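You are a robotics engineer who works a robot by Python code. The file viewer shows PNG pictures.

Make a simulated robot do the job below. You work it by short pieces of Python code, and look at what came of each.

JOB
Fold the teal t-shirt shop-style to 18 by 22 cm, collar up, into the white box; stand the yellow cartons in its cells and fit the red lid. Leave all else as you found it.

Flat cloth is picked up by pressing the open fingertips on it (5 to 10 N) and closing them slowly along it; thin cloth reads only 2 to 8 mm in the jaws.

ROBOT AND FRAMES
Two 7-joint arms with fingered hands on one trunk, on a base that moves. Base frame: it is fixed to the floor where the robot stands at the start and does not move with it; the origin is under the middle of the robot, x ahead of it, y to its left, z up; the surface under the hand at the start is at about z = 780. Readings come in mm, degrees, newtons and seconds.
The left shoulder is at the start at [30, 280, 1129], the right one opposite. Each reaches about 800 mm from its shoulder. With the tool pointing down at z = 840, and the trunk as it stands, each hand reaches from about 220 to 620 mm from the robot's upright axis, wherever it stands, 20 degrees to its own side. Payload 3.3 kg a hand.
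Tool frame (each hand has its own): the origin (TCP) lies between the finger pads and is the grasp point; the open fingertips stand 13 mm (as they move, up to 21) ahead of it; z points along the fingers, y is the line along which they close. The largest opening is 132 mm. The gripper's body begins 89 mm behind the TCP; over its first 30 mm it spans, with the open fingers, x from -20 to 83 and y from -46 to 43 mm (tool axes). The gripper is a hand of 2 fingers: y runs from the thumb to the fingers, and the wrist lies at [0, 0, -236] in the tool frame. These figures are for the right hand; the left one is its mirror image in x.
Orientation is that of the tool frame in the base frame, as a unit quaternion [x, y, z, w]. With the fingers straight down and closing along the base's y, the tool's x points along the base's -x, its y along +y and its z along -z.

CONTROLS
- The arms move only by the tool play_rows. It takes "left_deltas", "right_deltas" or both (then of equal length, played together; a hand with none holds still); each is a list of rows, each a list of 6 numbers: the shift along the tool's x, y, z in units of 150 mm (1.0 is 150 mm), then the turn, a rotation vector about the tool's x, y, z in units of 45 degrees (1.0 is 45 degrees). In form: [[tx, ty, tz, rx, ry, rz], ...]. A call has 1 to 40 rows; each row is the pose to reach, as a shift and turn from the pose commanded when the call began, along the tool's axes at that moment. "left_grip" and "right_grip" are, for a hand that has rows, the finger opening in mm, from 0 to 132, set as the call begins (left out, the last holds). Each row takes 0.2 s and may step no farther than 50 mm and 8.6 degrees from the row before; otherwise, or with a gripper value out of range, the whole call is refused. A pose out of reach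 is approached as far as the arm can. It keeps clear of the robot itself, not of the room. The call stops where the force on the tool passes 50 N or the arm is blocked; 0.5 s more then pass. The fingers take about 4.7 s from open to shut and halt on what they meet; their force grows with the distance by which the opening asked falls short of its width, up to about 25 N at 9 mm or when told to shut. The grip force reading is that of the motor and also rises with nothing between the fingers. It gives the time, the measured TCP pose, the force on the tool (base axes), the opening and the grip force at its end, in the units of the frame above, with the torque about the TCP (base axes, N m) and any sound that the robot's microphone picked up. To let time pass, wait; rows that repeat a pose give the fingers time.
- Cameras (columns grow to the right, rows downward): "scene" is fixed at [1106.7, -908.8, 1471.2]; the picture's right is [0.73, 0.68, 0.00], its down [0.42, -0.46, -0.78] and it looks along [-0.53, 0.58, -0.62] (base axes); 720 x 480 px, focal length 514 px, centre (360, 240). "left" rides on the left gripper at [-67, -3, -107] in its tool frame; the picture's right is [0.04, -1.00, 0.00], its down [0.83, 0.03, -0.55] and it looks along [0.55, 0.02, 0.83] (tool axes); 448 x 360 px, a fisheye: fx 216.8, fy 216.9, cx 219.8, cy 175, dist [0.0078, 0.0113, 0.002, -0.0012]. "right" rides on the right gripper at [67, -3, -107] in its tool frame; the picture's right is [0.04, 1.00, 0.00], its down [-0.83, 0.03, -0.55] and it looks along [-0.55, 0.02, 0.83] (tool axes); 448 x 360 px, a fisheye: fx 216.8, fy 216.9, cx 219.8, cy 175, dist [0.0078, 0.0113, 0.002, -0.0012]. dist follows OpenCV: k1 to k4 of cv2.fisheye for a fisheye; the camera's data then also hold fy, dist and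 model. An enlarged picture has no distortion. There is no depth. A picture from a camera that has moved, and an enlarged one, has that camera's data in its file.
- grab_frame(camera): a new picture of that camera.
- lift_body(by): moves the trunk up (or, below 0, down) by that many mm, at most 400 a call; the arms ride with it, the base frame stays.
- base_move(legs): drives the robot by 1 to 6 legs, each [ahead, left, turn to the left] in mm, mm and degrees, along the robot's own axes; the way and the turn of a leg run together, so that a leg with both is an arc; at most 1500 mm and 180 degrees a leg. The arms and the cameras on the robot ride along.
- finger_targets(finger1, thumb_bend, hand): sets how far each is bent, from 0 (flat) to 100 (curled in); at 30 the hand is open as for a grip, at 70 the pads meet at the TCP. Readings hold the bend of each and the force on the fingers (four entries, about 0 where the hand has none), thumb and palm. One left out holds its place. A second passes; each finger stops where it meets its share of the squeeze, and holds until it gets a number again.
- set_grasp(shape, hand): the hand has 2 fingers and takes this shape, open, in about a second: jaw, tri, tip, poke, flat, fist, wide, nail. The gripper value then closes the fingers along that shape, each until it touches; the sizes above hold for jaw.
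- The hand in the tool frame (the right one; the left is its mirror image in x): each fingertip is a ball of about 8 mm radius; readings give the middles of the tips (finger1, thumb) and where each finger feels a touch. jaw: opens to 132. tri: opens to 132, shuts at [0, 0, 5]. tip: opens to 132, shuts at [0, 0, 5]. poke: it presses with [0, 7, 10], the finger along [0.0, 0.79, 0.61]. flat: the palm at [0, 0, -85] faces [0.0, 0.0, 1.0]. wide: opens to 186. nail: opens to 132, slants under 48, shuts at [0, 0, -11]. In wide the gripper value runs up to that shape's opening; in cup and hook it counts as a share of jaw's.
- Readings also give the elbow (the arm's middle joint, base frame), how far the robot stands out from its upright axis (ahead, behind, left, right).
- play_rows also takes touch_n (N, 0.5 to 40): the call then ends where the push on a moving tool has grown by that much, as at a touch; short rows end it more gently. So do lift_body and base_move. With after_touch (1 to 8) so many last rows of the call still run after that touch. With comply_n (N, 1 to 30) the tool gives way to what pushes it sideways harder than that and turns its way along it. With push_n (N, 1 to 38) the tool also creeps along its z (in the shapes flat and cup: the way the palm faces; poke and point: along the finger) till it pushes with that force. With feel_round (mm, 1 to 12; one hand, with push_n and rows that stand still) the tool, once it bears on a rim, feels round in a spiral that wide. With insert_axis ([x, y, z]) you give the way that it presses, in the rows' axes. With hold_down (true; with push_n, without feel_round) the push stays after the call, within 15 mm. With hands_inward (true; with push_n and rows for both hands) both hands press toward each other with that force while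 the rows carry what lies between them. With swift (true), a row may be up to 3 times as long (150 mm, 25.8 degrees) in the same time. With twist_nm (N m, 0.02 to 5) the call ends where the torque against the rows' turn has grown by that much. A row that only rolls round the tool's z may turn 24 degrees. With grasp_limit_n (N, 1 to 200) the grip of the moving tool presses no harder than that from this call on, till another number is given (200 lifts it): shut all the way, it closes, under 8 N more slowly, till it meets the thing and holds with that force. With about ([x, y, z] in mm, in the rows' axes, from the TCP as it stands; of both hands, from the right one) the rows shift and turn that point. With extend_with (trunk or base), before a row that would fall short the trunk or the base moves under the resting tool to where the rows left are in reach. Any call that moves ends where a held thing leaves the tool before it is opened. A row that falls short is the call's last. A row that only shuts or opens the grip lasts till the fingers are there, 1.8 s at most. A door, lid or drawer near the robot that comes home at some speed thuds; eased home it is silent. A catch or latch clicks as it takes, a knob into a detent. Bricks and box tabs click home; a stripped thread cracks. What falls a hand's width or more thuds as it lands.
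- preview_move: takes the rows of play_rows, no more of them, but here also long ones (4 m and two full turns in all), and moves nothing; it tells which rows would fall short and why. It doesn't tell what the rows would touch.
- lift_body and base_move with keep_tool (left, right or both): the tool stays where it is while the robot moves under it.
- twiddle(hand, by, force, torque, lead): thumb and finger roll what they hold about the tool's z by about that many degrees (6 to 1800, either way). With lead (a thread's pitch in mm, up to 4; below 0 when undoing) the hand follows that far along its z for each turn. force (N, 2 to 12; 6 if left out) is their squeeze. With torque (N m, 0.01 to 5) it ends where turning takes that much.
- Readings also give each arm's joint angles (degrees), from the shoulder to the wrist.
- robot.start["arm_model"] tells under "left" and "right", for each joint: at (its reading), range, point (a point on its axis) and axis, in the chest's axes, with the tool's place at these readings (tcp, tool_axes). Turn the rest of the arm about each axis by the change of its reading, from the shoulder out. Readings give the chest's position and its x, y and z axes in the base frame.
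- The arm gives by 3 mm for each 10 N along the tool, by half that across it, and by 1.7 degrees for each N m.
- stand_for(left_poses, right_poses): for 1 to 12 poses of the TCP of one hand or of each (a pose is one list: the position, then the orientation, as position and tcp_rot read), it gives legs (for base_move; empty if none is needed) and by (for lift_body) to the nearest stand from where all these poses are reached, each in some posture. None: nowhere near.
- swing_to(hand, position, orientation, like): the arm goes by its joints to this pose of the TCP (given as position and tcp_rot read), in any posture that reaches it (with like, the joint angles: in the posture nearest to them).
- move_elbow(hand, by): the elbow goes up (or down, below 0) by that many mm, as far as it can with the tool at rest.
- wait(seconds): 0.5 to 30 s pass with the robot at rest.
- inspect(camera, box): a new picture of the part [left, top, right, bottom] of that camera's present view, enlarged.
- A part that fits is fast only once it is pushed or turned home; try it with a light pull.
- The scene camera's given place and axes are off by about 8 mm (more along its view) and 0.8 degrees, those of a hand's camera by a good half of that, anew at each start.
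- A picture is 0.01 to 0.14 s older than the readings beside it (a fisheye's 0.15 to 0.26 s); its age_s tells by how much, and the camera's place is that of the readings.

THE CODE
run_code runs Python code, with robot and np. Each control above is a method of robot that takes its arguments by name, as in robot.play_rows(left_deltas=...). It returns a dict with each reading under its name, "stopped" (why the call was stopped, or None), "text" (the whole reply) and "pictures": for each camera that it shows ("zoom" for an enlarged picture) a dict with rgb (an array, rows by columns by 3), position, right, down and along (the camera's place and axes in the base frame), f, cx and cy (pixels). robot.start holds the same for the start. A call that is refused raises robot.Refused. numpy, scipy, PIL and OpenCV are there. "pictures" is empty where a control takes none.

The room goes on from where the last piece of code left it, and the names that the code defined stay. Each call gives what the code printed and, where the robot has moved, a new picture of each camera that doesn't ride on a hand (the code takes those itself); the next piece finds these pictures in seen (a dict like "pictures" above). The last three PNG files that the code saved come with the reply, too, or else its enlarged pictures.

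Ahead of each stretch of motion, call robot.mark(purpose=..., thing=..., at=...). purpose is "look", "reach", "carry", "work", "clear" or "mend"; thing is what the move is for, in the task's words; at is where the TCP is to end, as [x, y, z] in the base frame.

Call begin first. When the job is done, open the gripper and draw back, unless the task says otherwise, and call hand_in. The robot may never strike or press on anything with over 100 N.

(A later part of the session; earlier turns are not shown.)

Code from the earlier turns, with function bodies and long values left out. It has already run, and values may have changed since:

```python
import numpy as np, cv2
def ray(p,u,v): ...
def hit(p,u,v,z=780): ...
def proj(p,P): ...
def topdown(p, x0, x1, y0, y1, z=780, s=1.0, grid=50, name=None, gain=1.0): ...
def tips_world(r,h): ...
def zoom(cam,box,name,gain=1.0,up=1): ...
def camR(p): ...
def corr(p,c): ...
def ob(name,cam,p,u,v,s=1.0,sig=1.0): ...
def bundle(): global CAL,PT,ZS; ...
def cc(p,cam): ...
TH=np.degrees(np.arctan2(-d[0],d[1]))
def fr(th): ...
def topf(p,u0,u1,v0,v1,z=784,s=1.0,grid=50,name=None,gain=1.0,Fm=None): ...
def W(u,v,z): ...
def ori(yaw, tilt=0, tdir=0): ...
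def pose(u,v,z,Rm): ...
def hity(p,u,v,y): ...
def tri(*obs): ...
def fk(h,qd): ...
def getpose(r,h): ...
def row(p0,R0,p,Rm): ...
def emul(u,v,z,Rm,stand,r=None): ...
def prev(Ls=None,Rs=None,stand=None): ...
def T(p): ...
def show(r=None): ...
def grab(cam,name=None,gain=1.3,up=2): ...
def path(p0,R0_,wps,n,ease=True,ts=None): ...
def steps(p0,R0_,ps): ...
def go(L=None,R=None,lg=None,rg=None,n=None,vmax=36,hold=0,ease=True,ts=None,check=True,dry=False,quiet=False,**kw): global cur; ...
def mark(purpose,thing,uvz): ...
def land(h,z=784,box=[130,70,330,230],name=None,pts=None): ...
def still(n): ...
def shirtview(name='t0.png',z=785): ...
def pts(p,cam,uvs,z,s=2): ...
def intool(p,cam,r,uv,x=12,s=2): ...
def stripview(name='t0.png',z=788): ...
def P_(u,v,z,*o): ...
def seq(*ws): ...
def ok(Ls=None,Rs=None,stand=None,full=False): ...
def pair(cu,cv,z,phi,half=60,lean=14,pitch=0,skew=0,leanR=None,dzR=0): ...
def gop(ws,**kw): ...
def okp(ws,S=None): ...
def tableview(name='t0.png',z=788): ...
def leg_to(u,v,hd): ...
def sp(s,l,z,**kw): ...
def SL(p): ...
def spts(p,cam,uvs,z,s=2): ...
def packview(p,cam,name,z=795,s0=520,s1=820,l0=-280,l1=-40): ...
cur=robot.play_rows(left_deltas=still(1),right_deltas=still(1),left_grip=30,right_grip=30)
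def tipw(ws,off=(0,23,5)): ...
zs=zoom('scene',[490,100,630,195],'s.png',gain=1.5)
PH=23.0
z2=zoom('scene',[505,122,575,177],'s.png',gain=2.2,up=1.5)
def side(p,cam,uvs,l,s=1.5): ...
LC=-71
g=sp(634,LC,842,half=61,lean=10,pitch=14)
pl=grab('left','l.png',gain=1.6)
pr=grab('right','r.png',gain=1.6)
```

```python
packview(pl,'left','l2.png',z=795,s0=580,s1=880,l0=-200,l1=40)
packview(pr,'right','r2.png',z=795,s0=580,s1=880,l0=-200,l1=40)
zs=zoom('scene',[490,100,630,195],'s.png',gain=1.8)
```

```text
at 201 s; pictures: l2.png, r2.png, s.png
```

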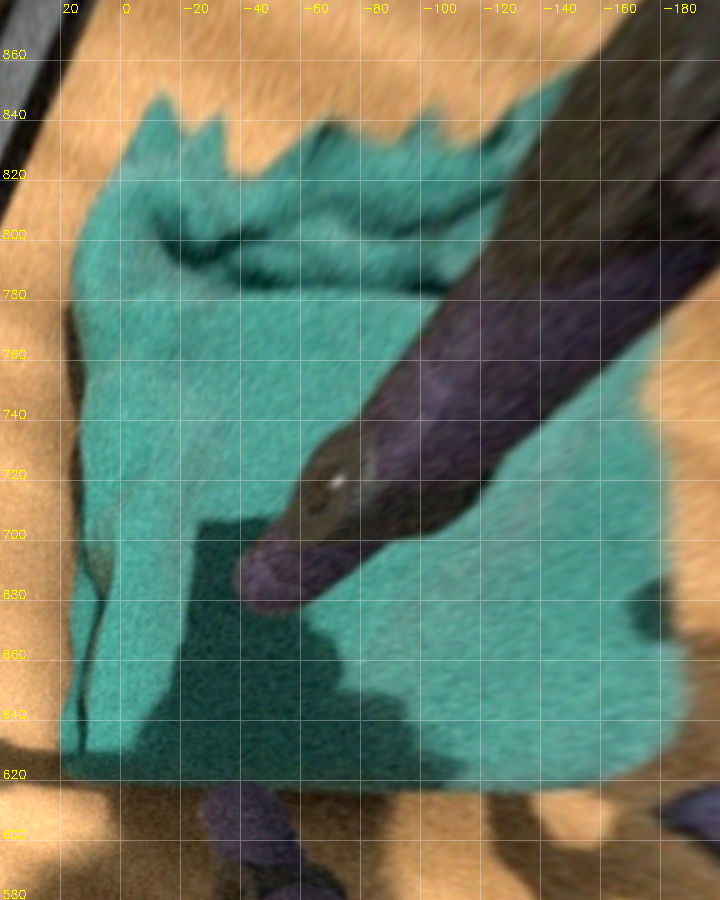

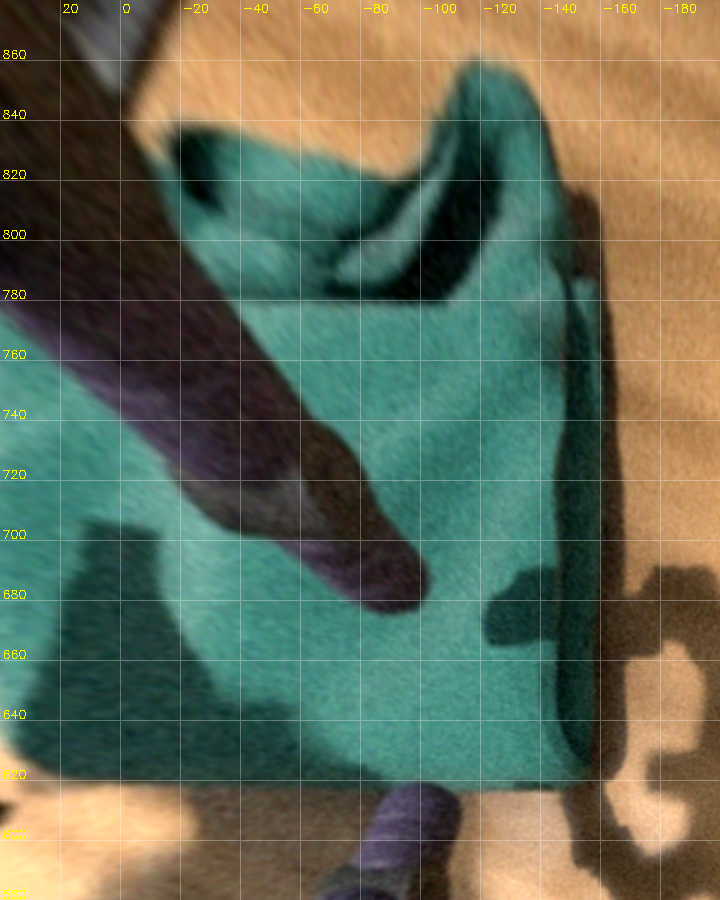

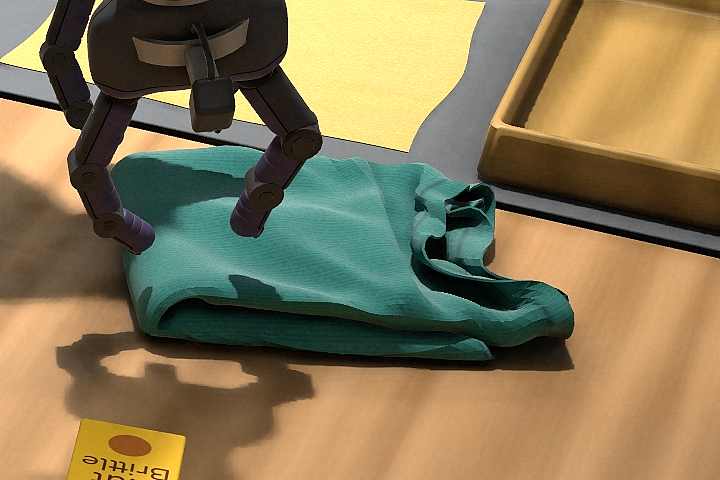

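```python
gop([sp(634,LC,801,half=61,lean=10,pitch=14)],n=4)
for h in ('left','right'): print(h,[SL(t).round(1) for t in tips_world(cur,h)])
pl=grab('left','l.png',gain=1.6); pr=grab('right','r.png',gain=1.6)
zs=zoom('scene',[490,100,630,195],'s.png',gain=1.8)
```

```text
rows 4
t 202.0 stopped None
left uvz [587.1 239.  801.2] z [0.29, -0.06, -0.96] y [-0.89, -0.4, -0.24] F [-0.2 -0.3  0.6] w 37.0 gf 0.0 tips [[-0.1, 26.7, 4.7], [0.1, -27.1, 5.2]] ff [0.0, 0.0, 0.0, 0.1, 0.0, 0.0] q [105.4, 14.9, -120.2, 87.0, -50.0, 2.7, -16.3]
right uvz [634.9 125.7 801.7] z [0.16, 0.25, -0.95] y [-0.9, -0.36, -0.24] F [-0.6  0.2  0.1] w 38.4 gf 0.1 tips [[-0.2, 25.6, 5.0], [-0.1, -26.6, 4.3]] ff [0.0, 0.1, 0.0, 0.1, 0.0, 0.0] q [97.9, -7.6, -109.3, 62.8, -60.3, 2.8, -17.0]
base [179.1 -73.9] 22.82 chest [ 193.1  -65.8 1126.6]
   left joints allow a turn about the tool's z of [170.0, -210.0]
   right joints allow a turn about the tool's z of [220.0, -120.0]
left [array([609. , -10.6, 790.2]), array([661.3,  -9.9, 802.8])]
right [array([ 609.9, -130.9,  790.7]), array([ 660.4, -132. ,  804.1])]
at 202 s; pictures: scene, l.png, r.png, s.png
```

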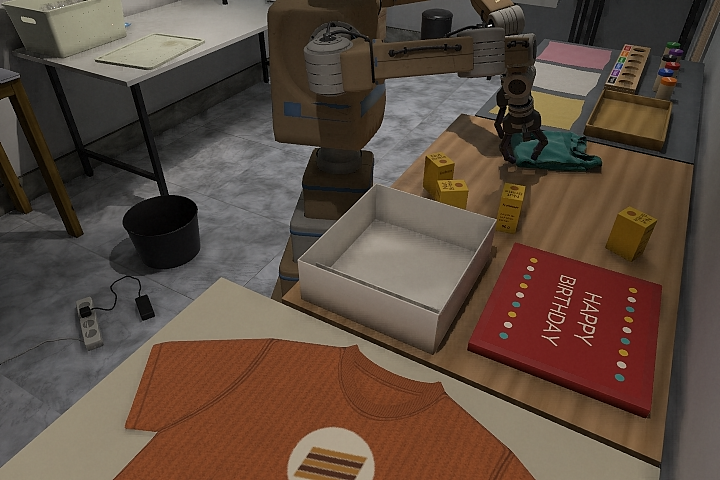

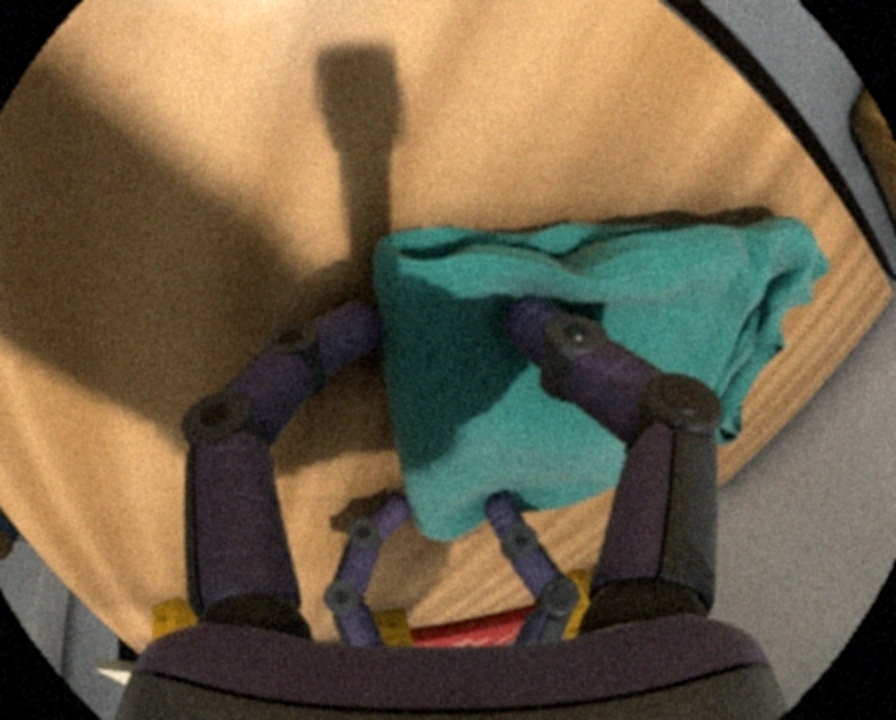

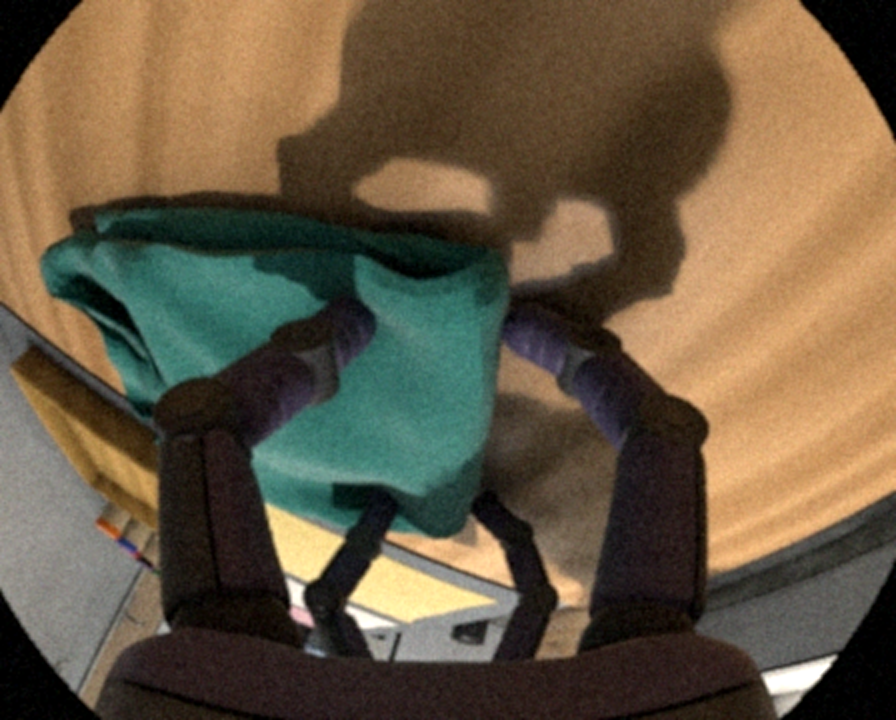

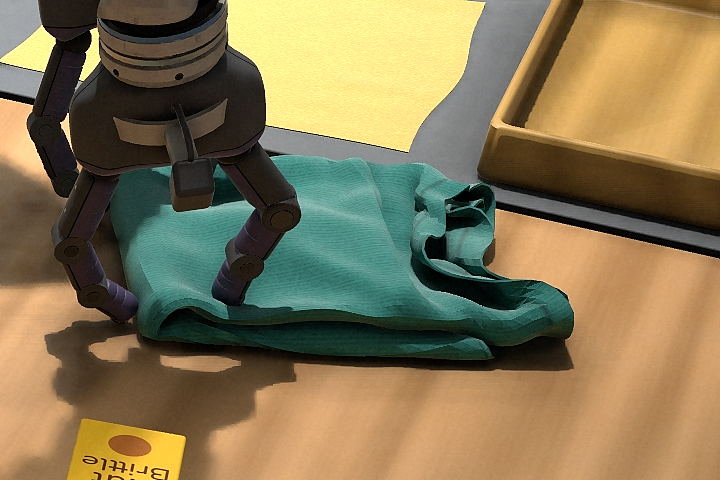

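```python
mark('work','teal t-shirt',sp(618,LC,801,half=0)[0][:3])
gop([sp(625,LC,800.5,half=61,lean=10,pitch=14)],n=4,ease=False,lg=19,rg=19)
for h in ('left','right'): print(h,[SL(t).round(1) for t in tips_world(cur,h)])
pl=grab('left','l.png',gain=1.6); pr=grab('right','r.png',gain=1.6)
zs=zoom('scene',[490,100,630,195],'s.png',gain=1.8)
```

```text
rows 4
t 203.4 stopped None
left uvz [579.5 234.3 800.6] z [0.29, -0.06, -0.96] y [-0.89, -0.4, -0.24] F [-0.1  0.1  0.7] w 15.4 gf 4.2 tips [[-0.6, 9.7, 1.5], [0.0, -11.9, 3.3]] ff [0.0, 0.0, 0.0, 0.0, 0.0, 0.0] q [105.5, 15.5, -119.8, 89.6, -50.4, 1.1, -14.9]
right uvz [627.2 123.1 800.6] z [0.16, 0.25, -0.95] y [-0.9, -0.36, -0.24] F [-0.5  0.9  0.9] w 18.1 gf 7.8 tips [[-0.7, 8.8, 1.0], [0.1, -13.1, 3.7]] ff [0.0, 0.1, 0.0, 0.0, 0.1, 0.0] q [97.7, -6.7, -108.7, 65.8, -60.7, 1.1, -15.3]
base [179.1 -73.9] 22.82 chest [ 192.9  -65.8 1126.8]
   left joints allow a turn about the tool's z of [170.0, -200.0]
   right joints allow a turn about the tool's z of [210.0, -130.0]
left [array([616. , -10.6, 796.7]), array([637.4, -11.1, 800.3])]
right [array([ 617.2, -130.7,  797.6]), array([ 639.1, -131.4,  800.3])]
at 204 s; pictures: scene, l.png, r.png, s.png
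```

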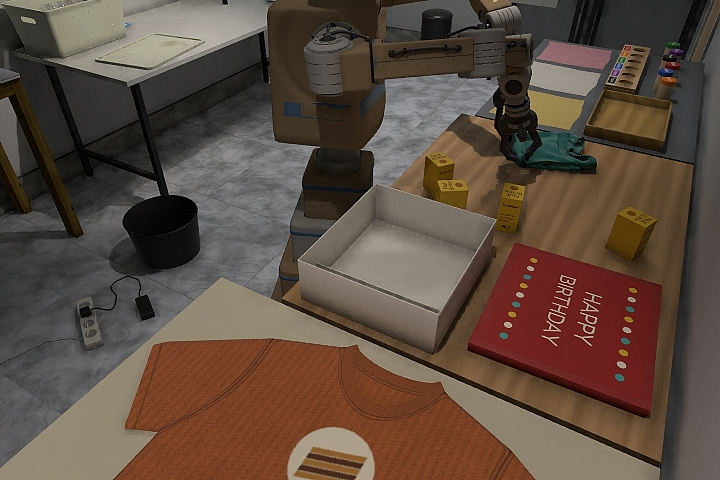

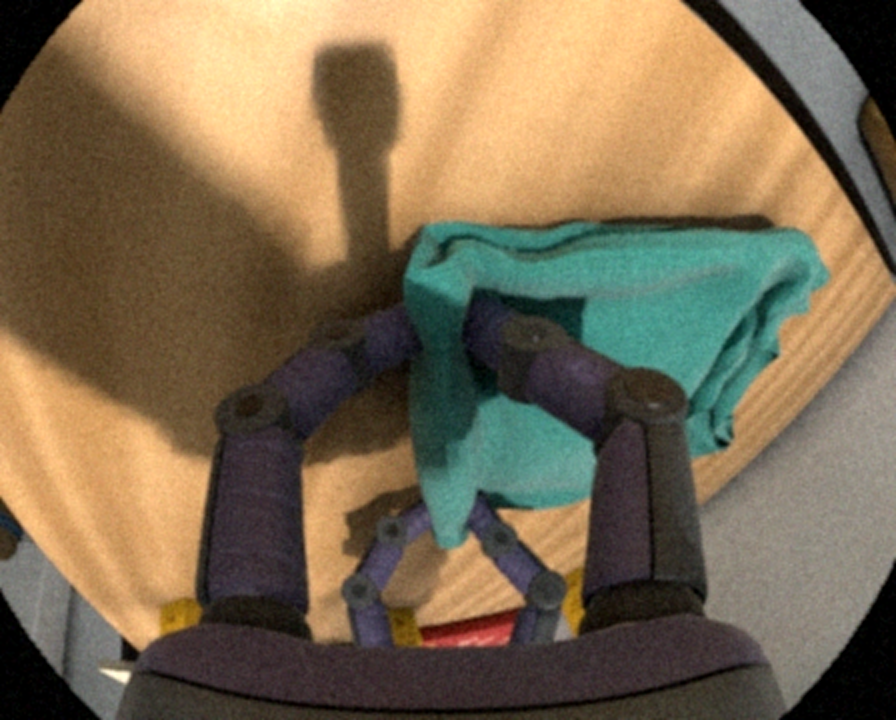

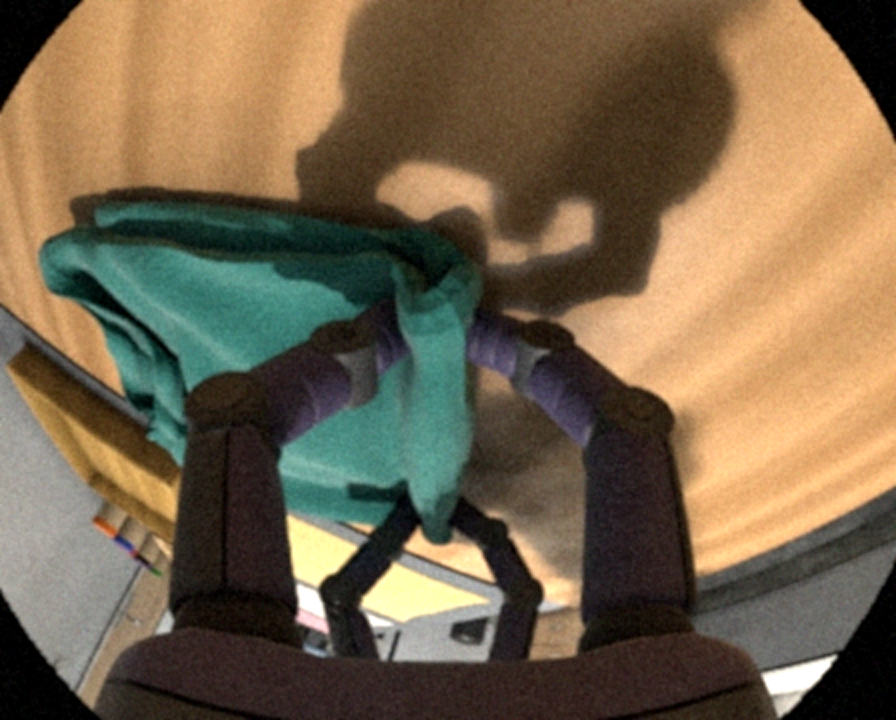

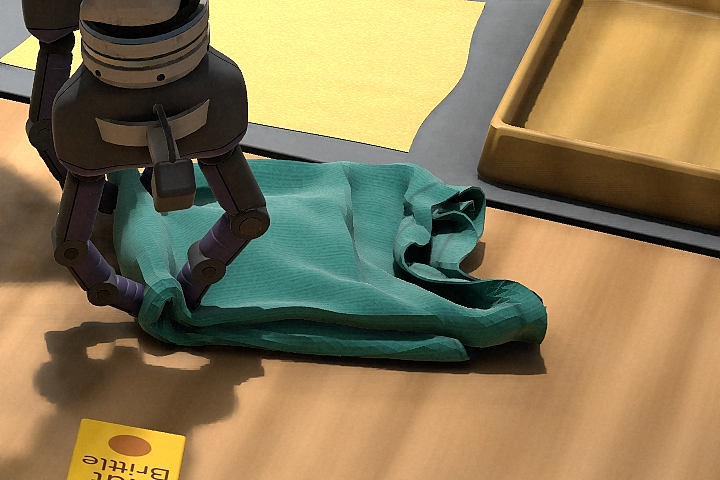

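```python
for s_,l_,z_,pt in ((680,-80,900,20),(690,-100,1000,30),(660,-120,1120,45),(640,-138,1125,45),(600,-138,1125,45),(560,-138,1125,45),(560,-138,1125,30),(520,-138,1125,30),(520,-138,1125,60),(600,-138,1125,60)):
    print(s_,l_,z_,pt,okp([sp(670,-75,880,half=61,lean=10,pitch=18),sp(s_,l_,z_,half=61,lean=10,pitch=pt)]))
S=(120,-365,0)
for u_,z_,pt in ((450,1125,40),(450,1125,55),(450,1030,30),(450,1000,25),(480,950,20),(550,880,15),(620,815,10),(640,805,5),(640,805,15),(650,805,10)):
    print(u_,z_,pt,okp([pair(u_,-412,z_,0,half=61,lean=10,pitch=pt)],S))
print(cur['text'])
```

```text
680 -80 900 20 ok
690 -100 1000 30 ok
660 -120 1120 45 ok
640 -138 1125 45 ok
600 -138 1125 45 ok
560 -138 1125 45 ok
560 -138 1125 30 ok
520 -138 1125 30 ok
520 -138 1125 60 left hand would fall short: row 2 (row 2: the arm would meet the robot's body; short by 12.0 mm and 2.0  | right hand would fall short: row 2 (row 2: the arm would meet the robot's body; short by 32.0 mm and 5.0 
600 -138 1125 60 ok
450 1125 40 left hand would fall short: row 1 (row 1: the arm would meet the robot's body; short by 41.0 mm and 3.0 
450 1125 55 left hand would fall short: row 1 (row 1: the arm would meet the robot's body; short by 70.0 mm and 7.0  | right hand would fall short: row 1 (row 1: joint 1, 4 at its end (1 is at the shoulder); short by 48.0 mm and 5.0 
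450 1030 30 ok
450 1000 25 ok
480 950 20 ok
550 880 15 ok
620 815 10 ok
640 805 5 ok
640 805 15 ok
650 805 10 ok
time_s: 203.4
left_position: [506.4, 366.5, 800.6]
left_tcp_rot: [0.884, -0.443, 0.131, -0.072]
left_contact_force: [-0.1, 0.1, 0.7]
left_ft_torque: [-0.05, 0.02, -0.01]
left_gripper_width: 15.4
left_finger_force: 4.2
left_shape: jaw
left_bend: [70.0, 66.0]
left_finger forces: [0.0, 0.0, 0.0, 0.0, 0.0, 0.0]
left_fingertips: [[-0.6, 9.7, 1.5], [0.0, -11.9, 3.3]]
left_joint angles: [105.5, 15.5, -119.8, 89.6, -50.4, 1.1, -14.9]
left_elbow: [241.0, 428.0, 1176.0]
right_position: [579.4, 270.0, 800.6]
right_tcp_rot: [0.885, -0.44, -0.022, -0.149]
right_contact_force: [-0.7, 0.8, 0.9]
right_ft_torque: [-0.01, -0.13, -0.04]
right_gripper_width: 18.1
right_finger_force: 7.8
right_shape: jaw
right_bend: [71.0, 65.0]
right_finger forces: [0.0, 0.1, 0.0, 0.0, 0.1, 0.0]
right_fingertips: [[-0.7, 8.8, 1.0], [0.1, -13.1, 3.7]]
right_joint angles: [97.7, -6.7, -108.7, 65.8, -60.7, 1.1, -15.3]
right_elbow: [576.0, -14.0, 1143.0]
left joints allow a turn about the tool's z of: [170.0, -200.0]
right joints allow a turn about the tool's z of: [210.0, -130.0]
trunk travel left (down, up): [-410.0, 351.0]
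robot x, y, heading: [191.6, -28.8, 36.7]
stands out: [540.0, 300.0, 410.0, 340.0]
chest position: [203.1, -17.6, 1126.8]
chest axes: [[0.7989, 0.5992, -0.053], [-0.6, 0.8, -0.0008], [0.0419, 0.0324, 0.9986]]
at 204 s; pictures: scene
```

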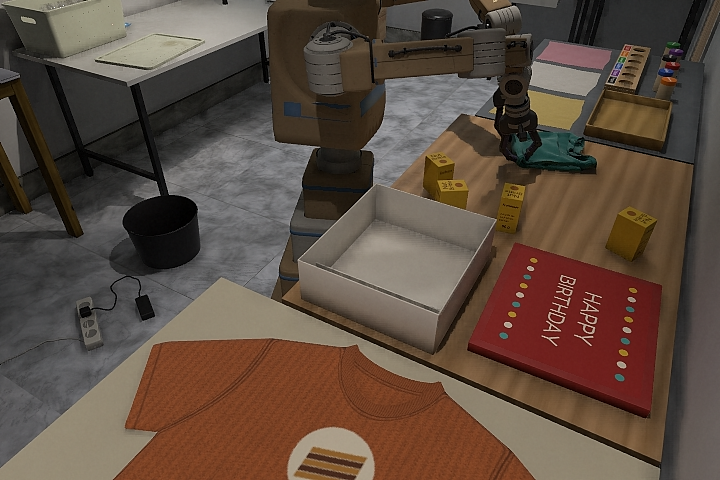

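```python
mark('carry','teal t-shirt',sp(600,-110,1125,half=0)[0][:3])
cur=robot.play_rows(left_deltas=still(1),right_deltas=still(1),left_grip=0,right_grip=0); show()
gop([sp(660,-75,870,half=61,lean=10,pitch=18),sp(680,-85,980,half=61,lean=10,pitch=28),sp(600,-110,1125,half=61,lean=10,pitch=36)],vmax=30)
zs=zoom('scene',[420,0,620,150],'s.png',gain=1.8)
pl=grab('left','l.png',gain=1.6); pr=grab('right','r.png',gain=1.6)
```

```text
t 204.4 stopped None
left uvz [579.6 234.7 800.2] z [0.29, -0.06, -0.96] y [-0.89, -0.4, -0.24] F [ 0.4 -0.1  1. ] w 10.7 gf 25.7 tips [[0.7, 9.3, 3.4], [0.1, -10.3, 3.4]] ff [0.1, 0.0, 0.0, 0.1, 0.1, 0.0] q [105.4, 15.6, -119.8, 89.5, -50.3, 1.1, -14.9]
right uvz [627.6 123.2 800.8] z [0.16, 0.25, -0.95] y [-0.9, -0.36, -0.24] F [-0.2  1.   2.1] w 11.1 gf 24.9 tips [[0.1, 8.5, 3.2], [0.4, -11.1, 4.1]] ff [0.0, 0.0, 0.0, 0.0, 0.0, 0.0] q [97.8, -6.8, -108.7, 65.7, -60.7, 1.2, -15.3]
base [179.1 -73.9] 22.82 chest [ 192.9  -65.9 1126.8]
   left joints allow a turn about the tool's z of [170.0, -200.0]
   right joints allow a turn about the tool's z of [210.0, -130.0]
rows 16
t 208.3 stopped None
left uvz [ 571.2  191.3 1125.2] z [0.6, 0.07, -0.8] y [-0.73, -0.37, -0.58] F [ 0.1 -0.3  0.5] w 10.7 gf 25.3 tips [[0.7, 9.3, 3.4], [0.1, -10.3, 3.4]] ff [0.0, 0.0, 0.0, 0.0, 0.1, 0.0] q [144.5, 15.6, -101.1, 101.1, -70.5, 14.1, 0.7]
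right uvz [ 620.2   76.7 1124.4] z [0.47, 0.38, -0.8] y [-0.77, -0.26, -0.58] F [-1.2  1.2 -1. ] w 11.2 gf 25.3 tips [[0.3, 9.0, 2.8], [0.4, -11.1, 4.1]] ff [0.1, 0.0, 0.1, 0.0, 0.1, 0.0] q [143.5, 5.0, -99.8, 92.3, -71.4, 14.4, 3.2]
base [179.1 -73.9] 22.82 chest [ 191.7  -66.9 1128.1]
   left joints allow a turn about the tool's z of [180.0, -170.0]
   right joints allow a turn about the tool's z of [170.0, -190.0]
at 210 s; pictures: scene, s.png, l.png, r.png
```

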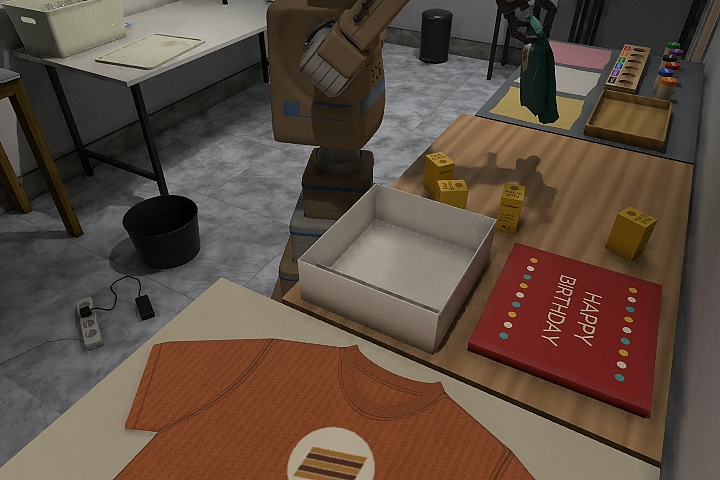

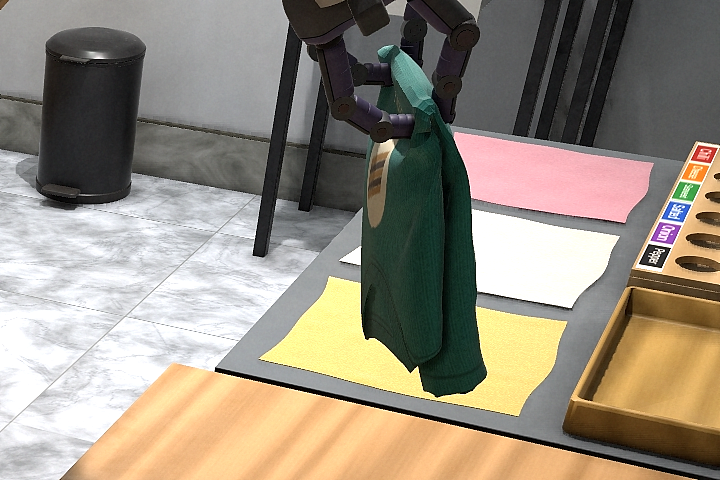

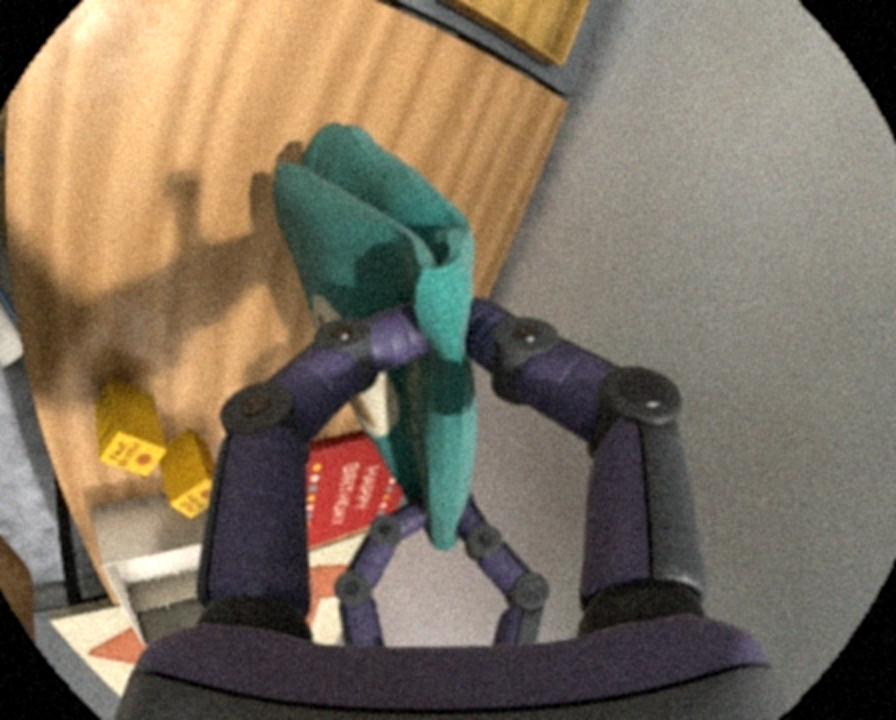

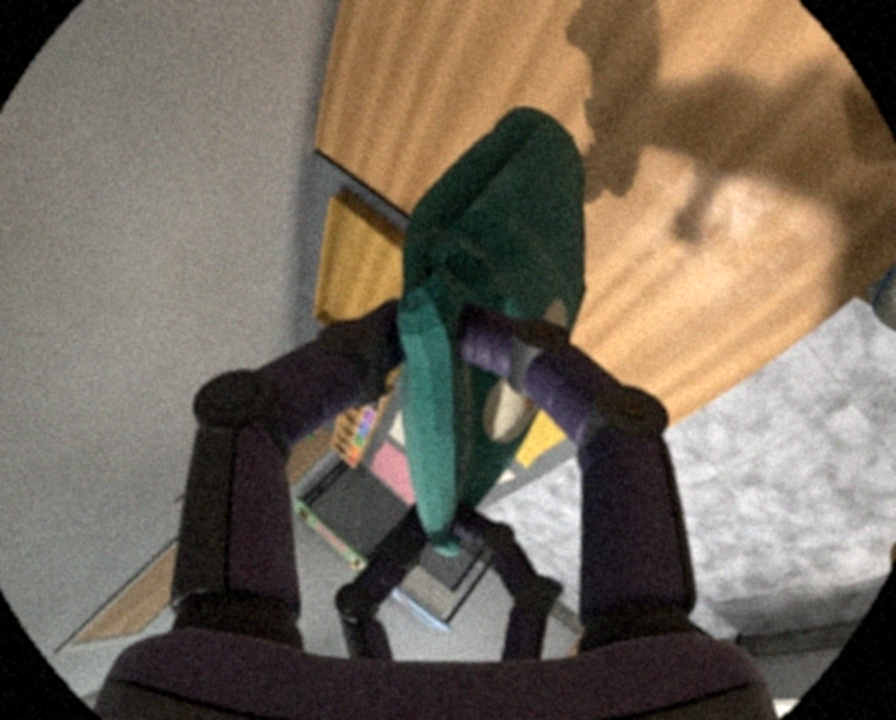

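```python
z2=zoom('scene',[495,20,575,135],'s.png',gain=2.6,up=1.5)
print('right edge'); side(zs,'scene',[(425,133),(440,350),(487,375),(470,393)],-194,s=1)
print('hem further in'); side(zs,'scene',[(425,392),(445,397)],-165,s=1)
print('collar pt'); side(zs,'scene',[(410,372)],-160,s=1); side(zs,'scene',[(367,340)],-70,s=1)
for h in ('left','right'): print(h,[SL(t).round(1) for t in tips_world(cur,h)])
```

```text
right edge
(425, 133) [ 600.1 -194.  1119.8]
(440, 350) [ 643.5 -194.   965.1]
(487, 375) [ 681.4 -194.   947.3]
(470, 393) [ 672.5 -194.   932.4]
hem further in
(425, 392) [ 647.2 -165.   918.3]
(445, 397) [ 662.9 -165.   915. ]
collar pt
(410, 372) [ 633.9 -160.   931.8]
(367, 340) [616.1 -70.  918.1]
left [array([ 594.8,  -48.8, 1117.2]), array([ 610.8,  -47.2, 1128.5])]
right [array([ 595.2, -171. , 1116.9]), array([ 612.3, -172.2, 1127.5])]
at 210 s; pictures: s.png
```

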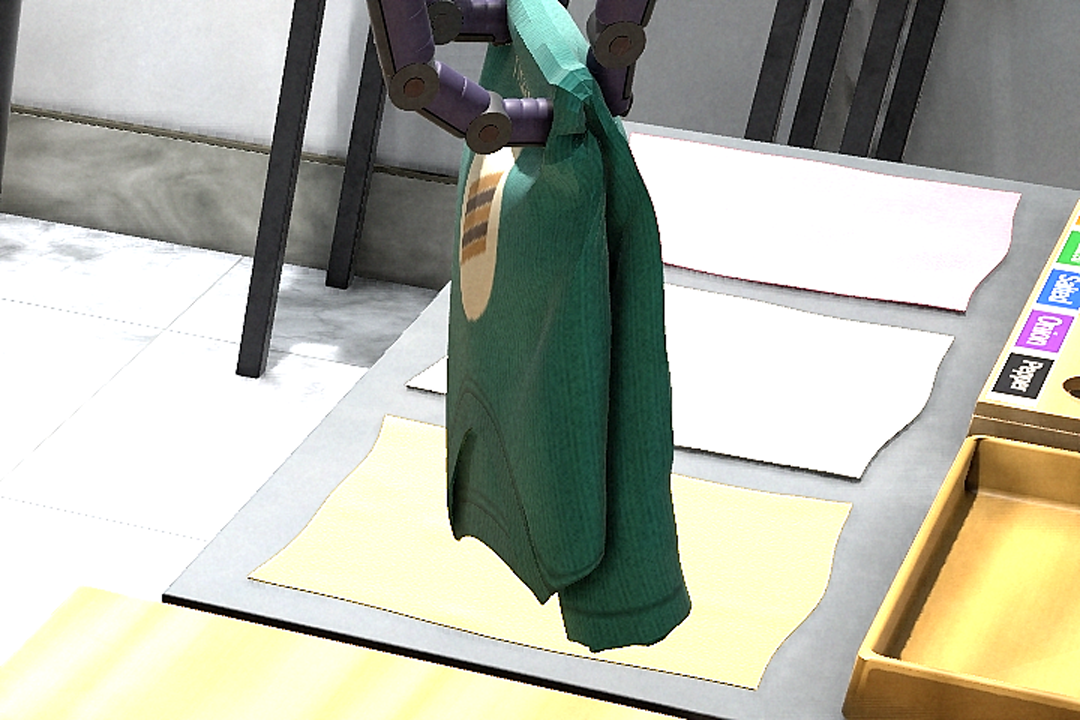

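```python
sc=grab('scene','s.png',gain=1.8)
print('floor'); pts(sc,'scene',[(330,535),(395,495),(290,620),(185,690)],0)
print('bin rim'); pts(sc,'scene',[(396,425),(330,462),(250,440),(320,392)],280)
print('neighbour table corner'); pts(sc,'scene',[(443,556),(564,610),(0,930)],781)
```

```text
floor
(330, 535) [-717.7  -87.3    0. ]
(395, 495) [-692.8   85.8    0. ]
(290, 620) [-594.6 -311.3    0. ]
(185, 690) [-624.2 -532.6    0. ]
bin rim
(396, 425) [-556.6   21.9  280. ]
(330, 462) [-579.5 -133.3  280. ]
(250, 440) [-771.7 -158.7  280. ]
(320, 392) [-782.4   34.1  280. ]
neighbour table corner
(443, 556) [ 237.2 -614.5  781. ]
(564, 610) [ 386.8 -616.5  781. ]
(0, 930) [  229.7 -1063.4   781. ]
at 210 s; pictures: s.png
```

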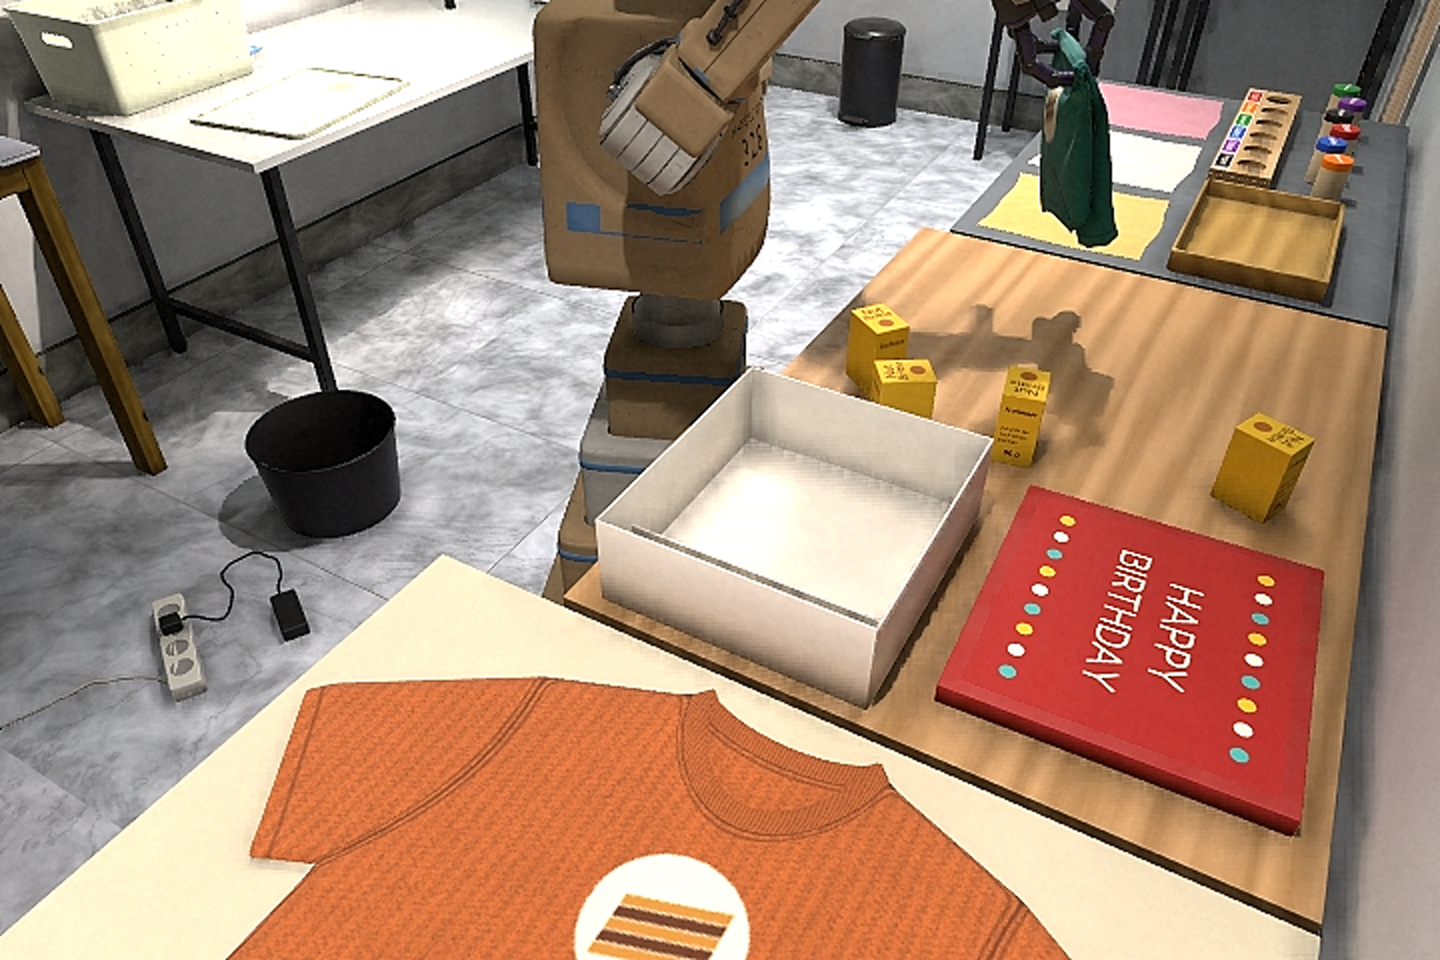

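```python
def legs_for(wps):
    x,y,h=cur['robot x, y, heading']; out=[]; tr=[]
    for u,v,hd in wps:
        tgt=W(u,v,0)[:2]; d=tgt-[x,y]; th=(hd+TH)-h
        a=np.radians(h+th/2); k=np.sinc(np.radians(th)/2/np.pi)
        A=(d[0]*np.cos(a)+d[1]*np.sin(a))/k; Lf=(-d[0]*np.sin(a)+d[1]*np.cos(a))/k
        out.append([float(A),float(Lf),float(th)])
        for i in range(50):
            hh=np.radians(h+th*(i+.5)/50); x+=(A*np.cos(hh)-Lf*np.sin(hh))/50; y+=(A*np.sin(hh)+Lf*np.cos(hh))/50
            p=T([x,y,0]); tr.append((p[0],p[1],h+th*(i+1)/50-TH))
        h+=th
    return out,np.array(tr)
def clear(tr):
    res=[]
    for lu,lv in ((427,-549),(288,-649),(425,297)):
        ds=[]
        for u,v,h in tr:
            a=np.radians(h); dx=(lu-u)*np.cos(a)+(lv-v)*np.sin(a); dy=-(lu-u)*np.sin(a)+(lv-v)*np.cos(a)
            ex,ey=abs(dx)-275,abs(dy)-250
            ds.append(np.hypot(max(ex,0),max(ey,0)) if max(ex,ey)>0 else max(ex,ey))
        res.append(round(min(ds),1))
    return res
for wps in ([(118,-355,0)],[(112,-240,3),(118,-355,0)]):
    lg,tr=legs_for(wps); print(lg,clear(tr),tr[-1])
S=(118,-355,0)
for u_,z_,pt in ((480,1110,30),(440,1030,25),(430,1000,22),(480,930,18),(550,860,12),(610,815,5),(630,805,0),(630,805,5),(640,805,10)):
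    print(u_,z_,pt,okp([pair(u_,-412,z_,0,half=61,lean=10,pitch=pt)],S))
```

```text
[[-116.27011075320763, -265.18989585148023, -22.822077263793908]] [np.float64(5.2), np.float64(44.0), np.float64(96.0)] [ 118. -355.   -0.]
[[-103.02544950959067, -147.62837222305413, -19.822077263793908], [2.988078692762212, -115.13047745149234, -2.9999999999999982]] [np.float64(30.2), np.float64(44.0), np.float64(95.9)] [ 118. -355.    0.]
480 1110 30 ok
440 1030 25 ok
430 1000 22 ok
480 930 18 ok
550 860 12 ok
610 815 5 ok
630 805 0 left hand would fall short: row 1 (row 1: the arm would meet the robot's body; short by 30.0 mm and 3.0 
630 805 5 left hand would fall short: row 1 (row 1: the arm would meet the robot's body; short by 6.0 mm and 1.0 
640 805 10 ok
at 210 s; pictures: scene
```

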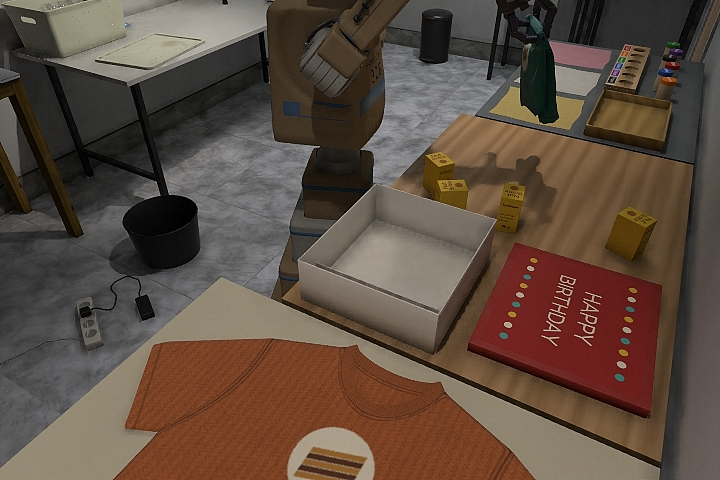

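```python
lg,tr=legs_for([(112,-240,3),(118,-365,0)]); print(lg,clear(tr))
mark('carry','teal t-shirt',(625,-412,812))
cur=robot.base_move(legs=lg); show()
pl=grab('left','l.png',gain=1.4); pr=grab('right','r.png',gain=1.4)
```

```text
[[-103.02544950959067, -147.62837222305413, -19.822077263793908], [2.7262793049630676, -125.12819271644636, -2.9999999999999982]] [np.float64(29.9), np.float64(34.0), np.float64(95.9)]
t 212.6 stopped None
left uvz [ 582.3 -272.5 1125.4] z [0.58, -0.16, -0.8] y [-0.81, -0.06, -0.58] F [-0.2 -0.8  0. ] w 10.7 gf 24.7 tips [[0.7, 9.3, 3.4], [0.1, -10.3, 3.4]] ff [0.0, 0.1, 0.0, 0.0, 0.0, 0.1] q [144.5, 15.6, -100.9, 101.4, -70.6, 13.8, 1.2]
right uvz [ 583.6 -397.7 1124.1] z [0.58, 0.16, -0.8] y [-0.81, 0.06, -0.58] F [-0.8  1.6 -0.5] w 11.2 gf 25.3 tips [[-0.2, 9.3, 3.1], [0.4, -11.1, 4.1]] ff [0.1, 0.1, 0.0, 0.0, 0.0, 0.0] q [143.5, 5.1, -99.8, 92.4, -71.4, 14.4, 3.1]
base [ 119.5 -366. ] 0.12 chest [ 132.9 -363.8 1128.1]
at 214 s; pictures: scene, l.png, r.png
```

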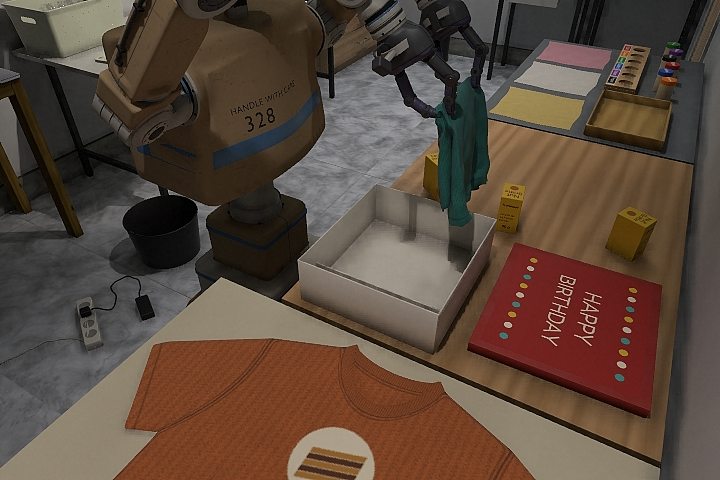

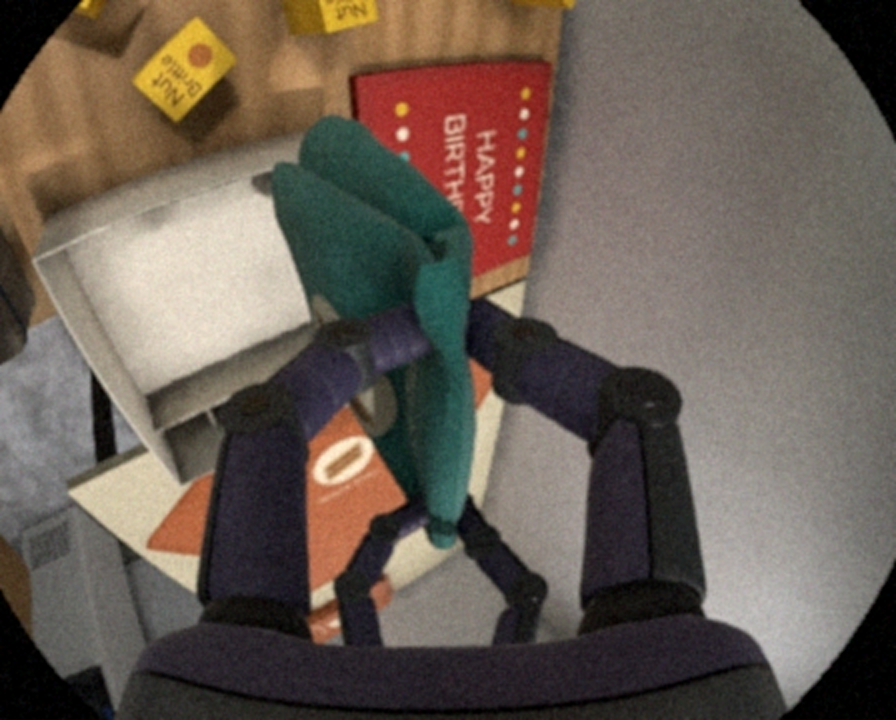

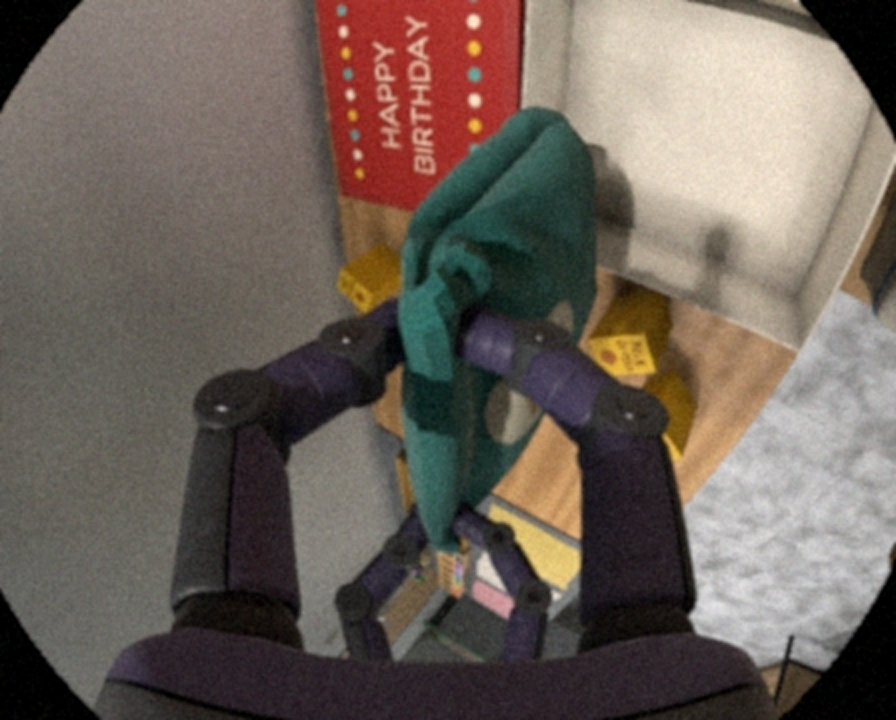

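```python
zl=zoom('left',[5,70,185,250],'l.png',gain=1.6,up=1.6)
zr=zoom('right',[250,0,448,190],'r.png',gain=1.4,up=1.6)
zs=zoom('scene',[285,165,510,360],'s.png',gain=1.7,up=1.6)
print(zl['rgb'].shape,zr['rgb'].shape,zs['rgb'].shape)
```

```text
(448, 448, 3) (448, 448, 3) (480, 720, 3)
at 214 s; pictures: l.png, r.png, s.png
```

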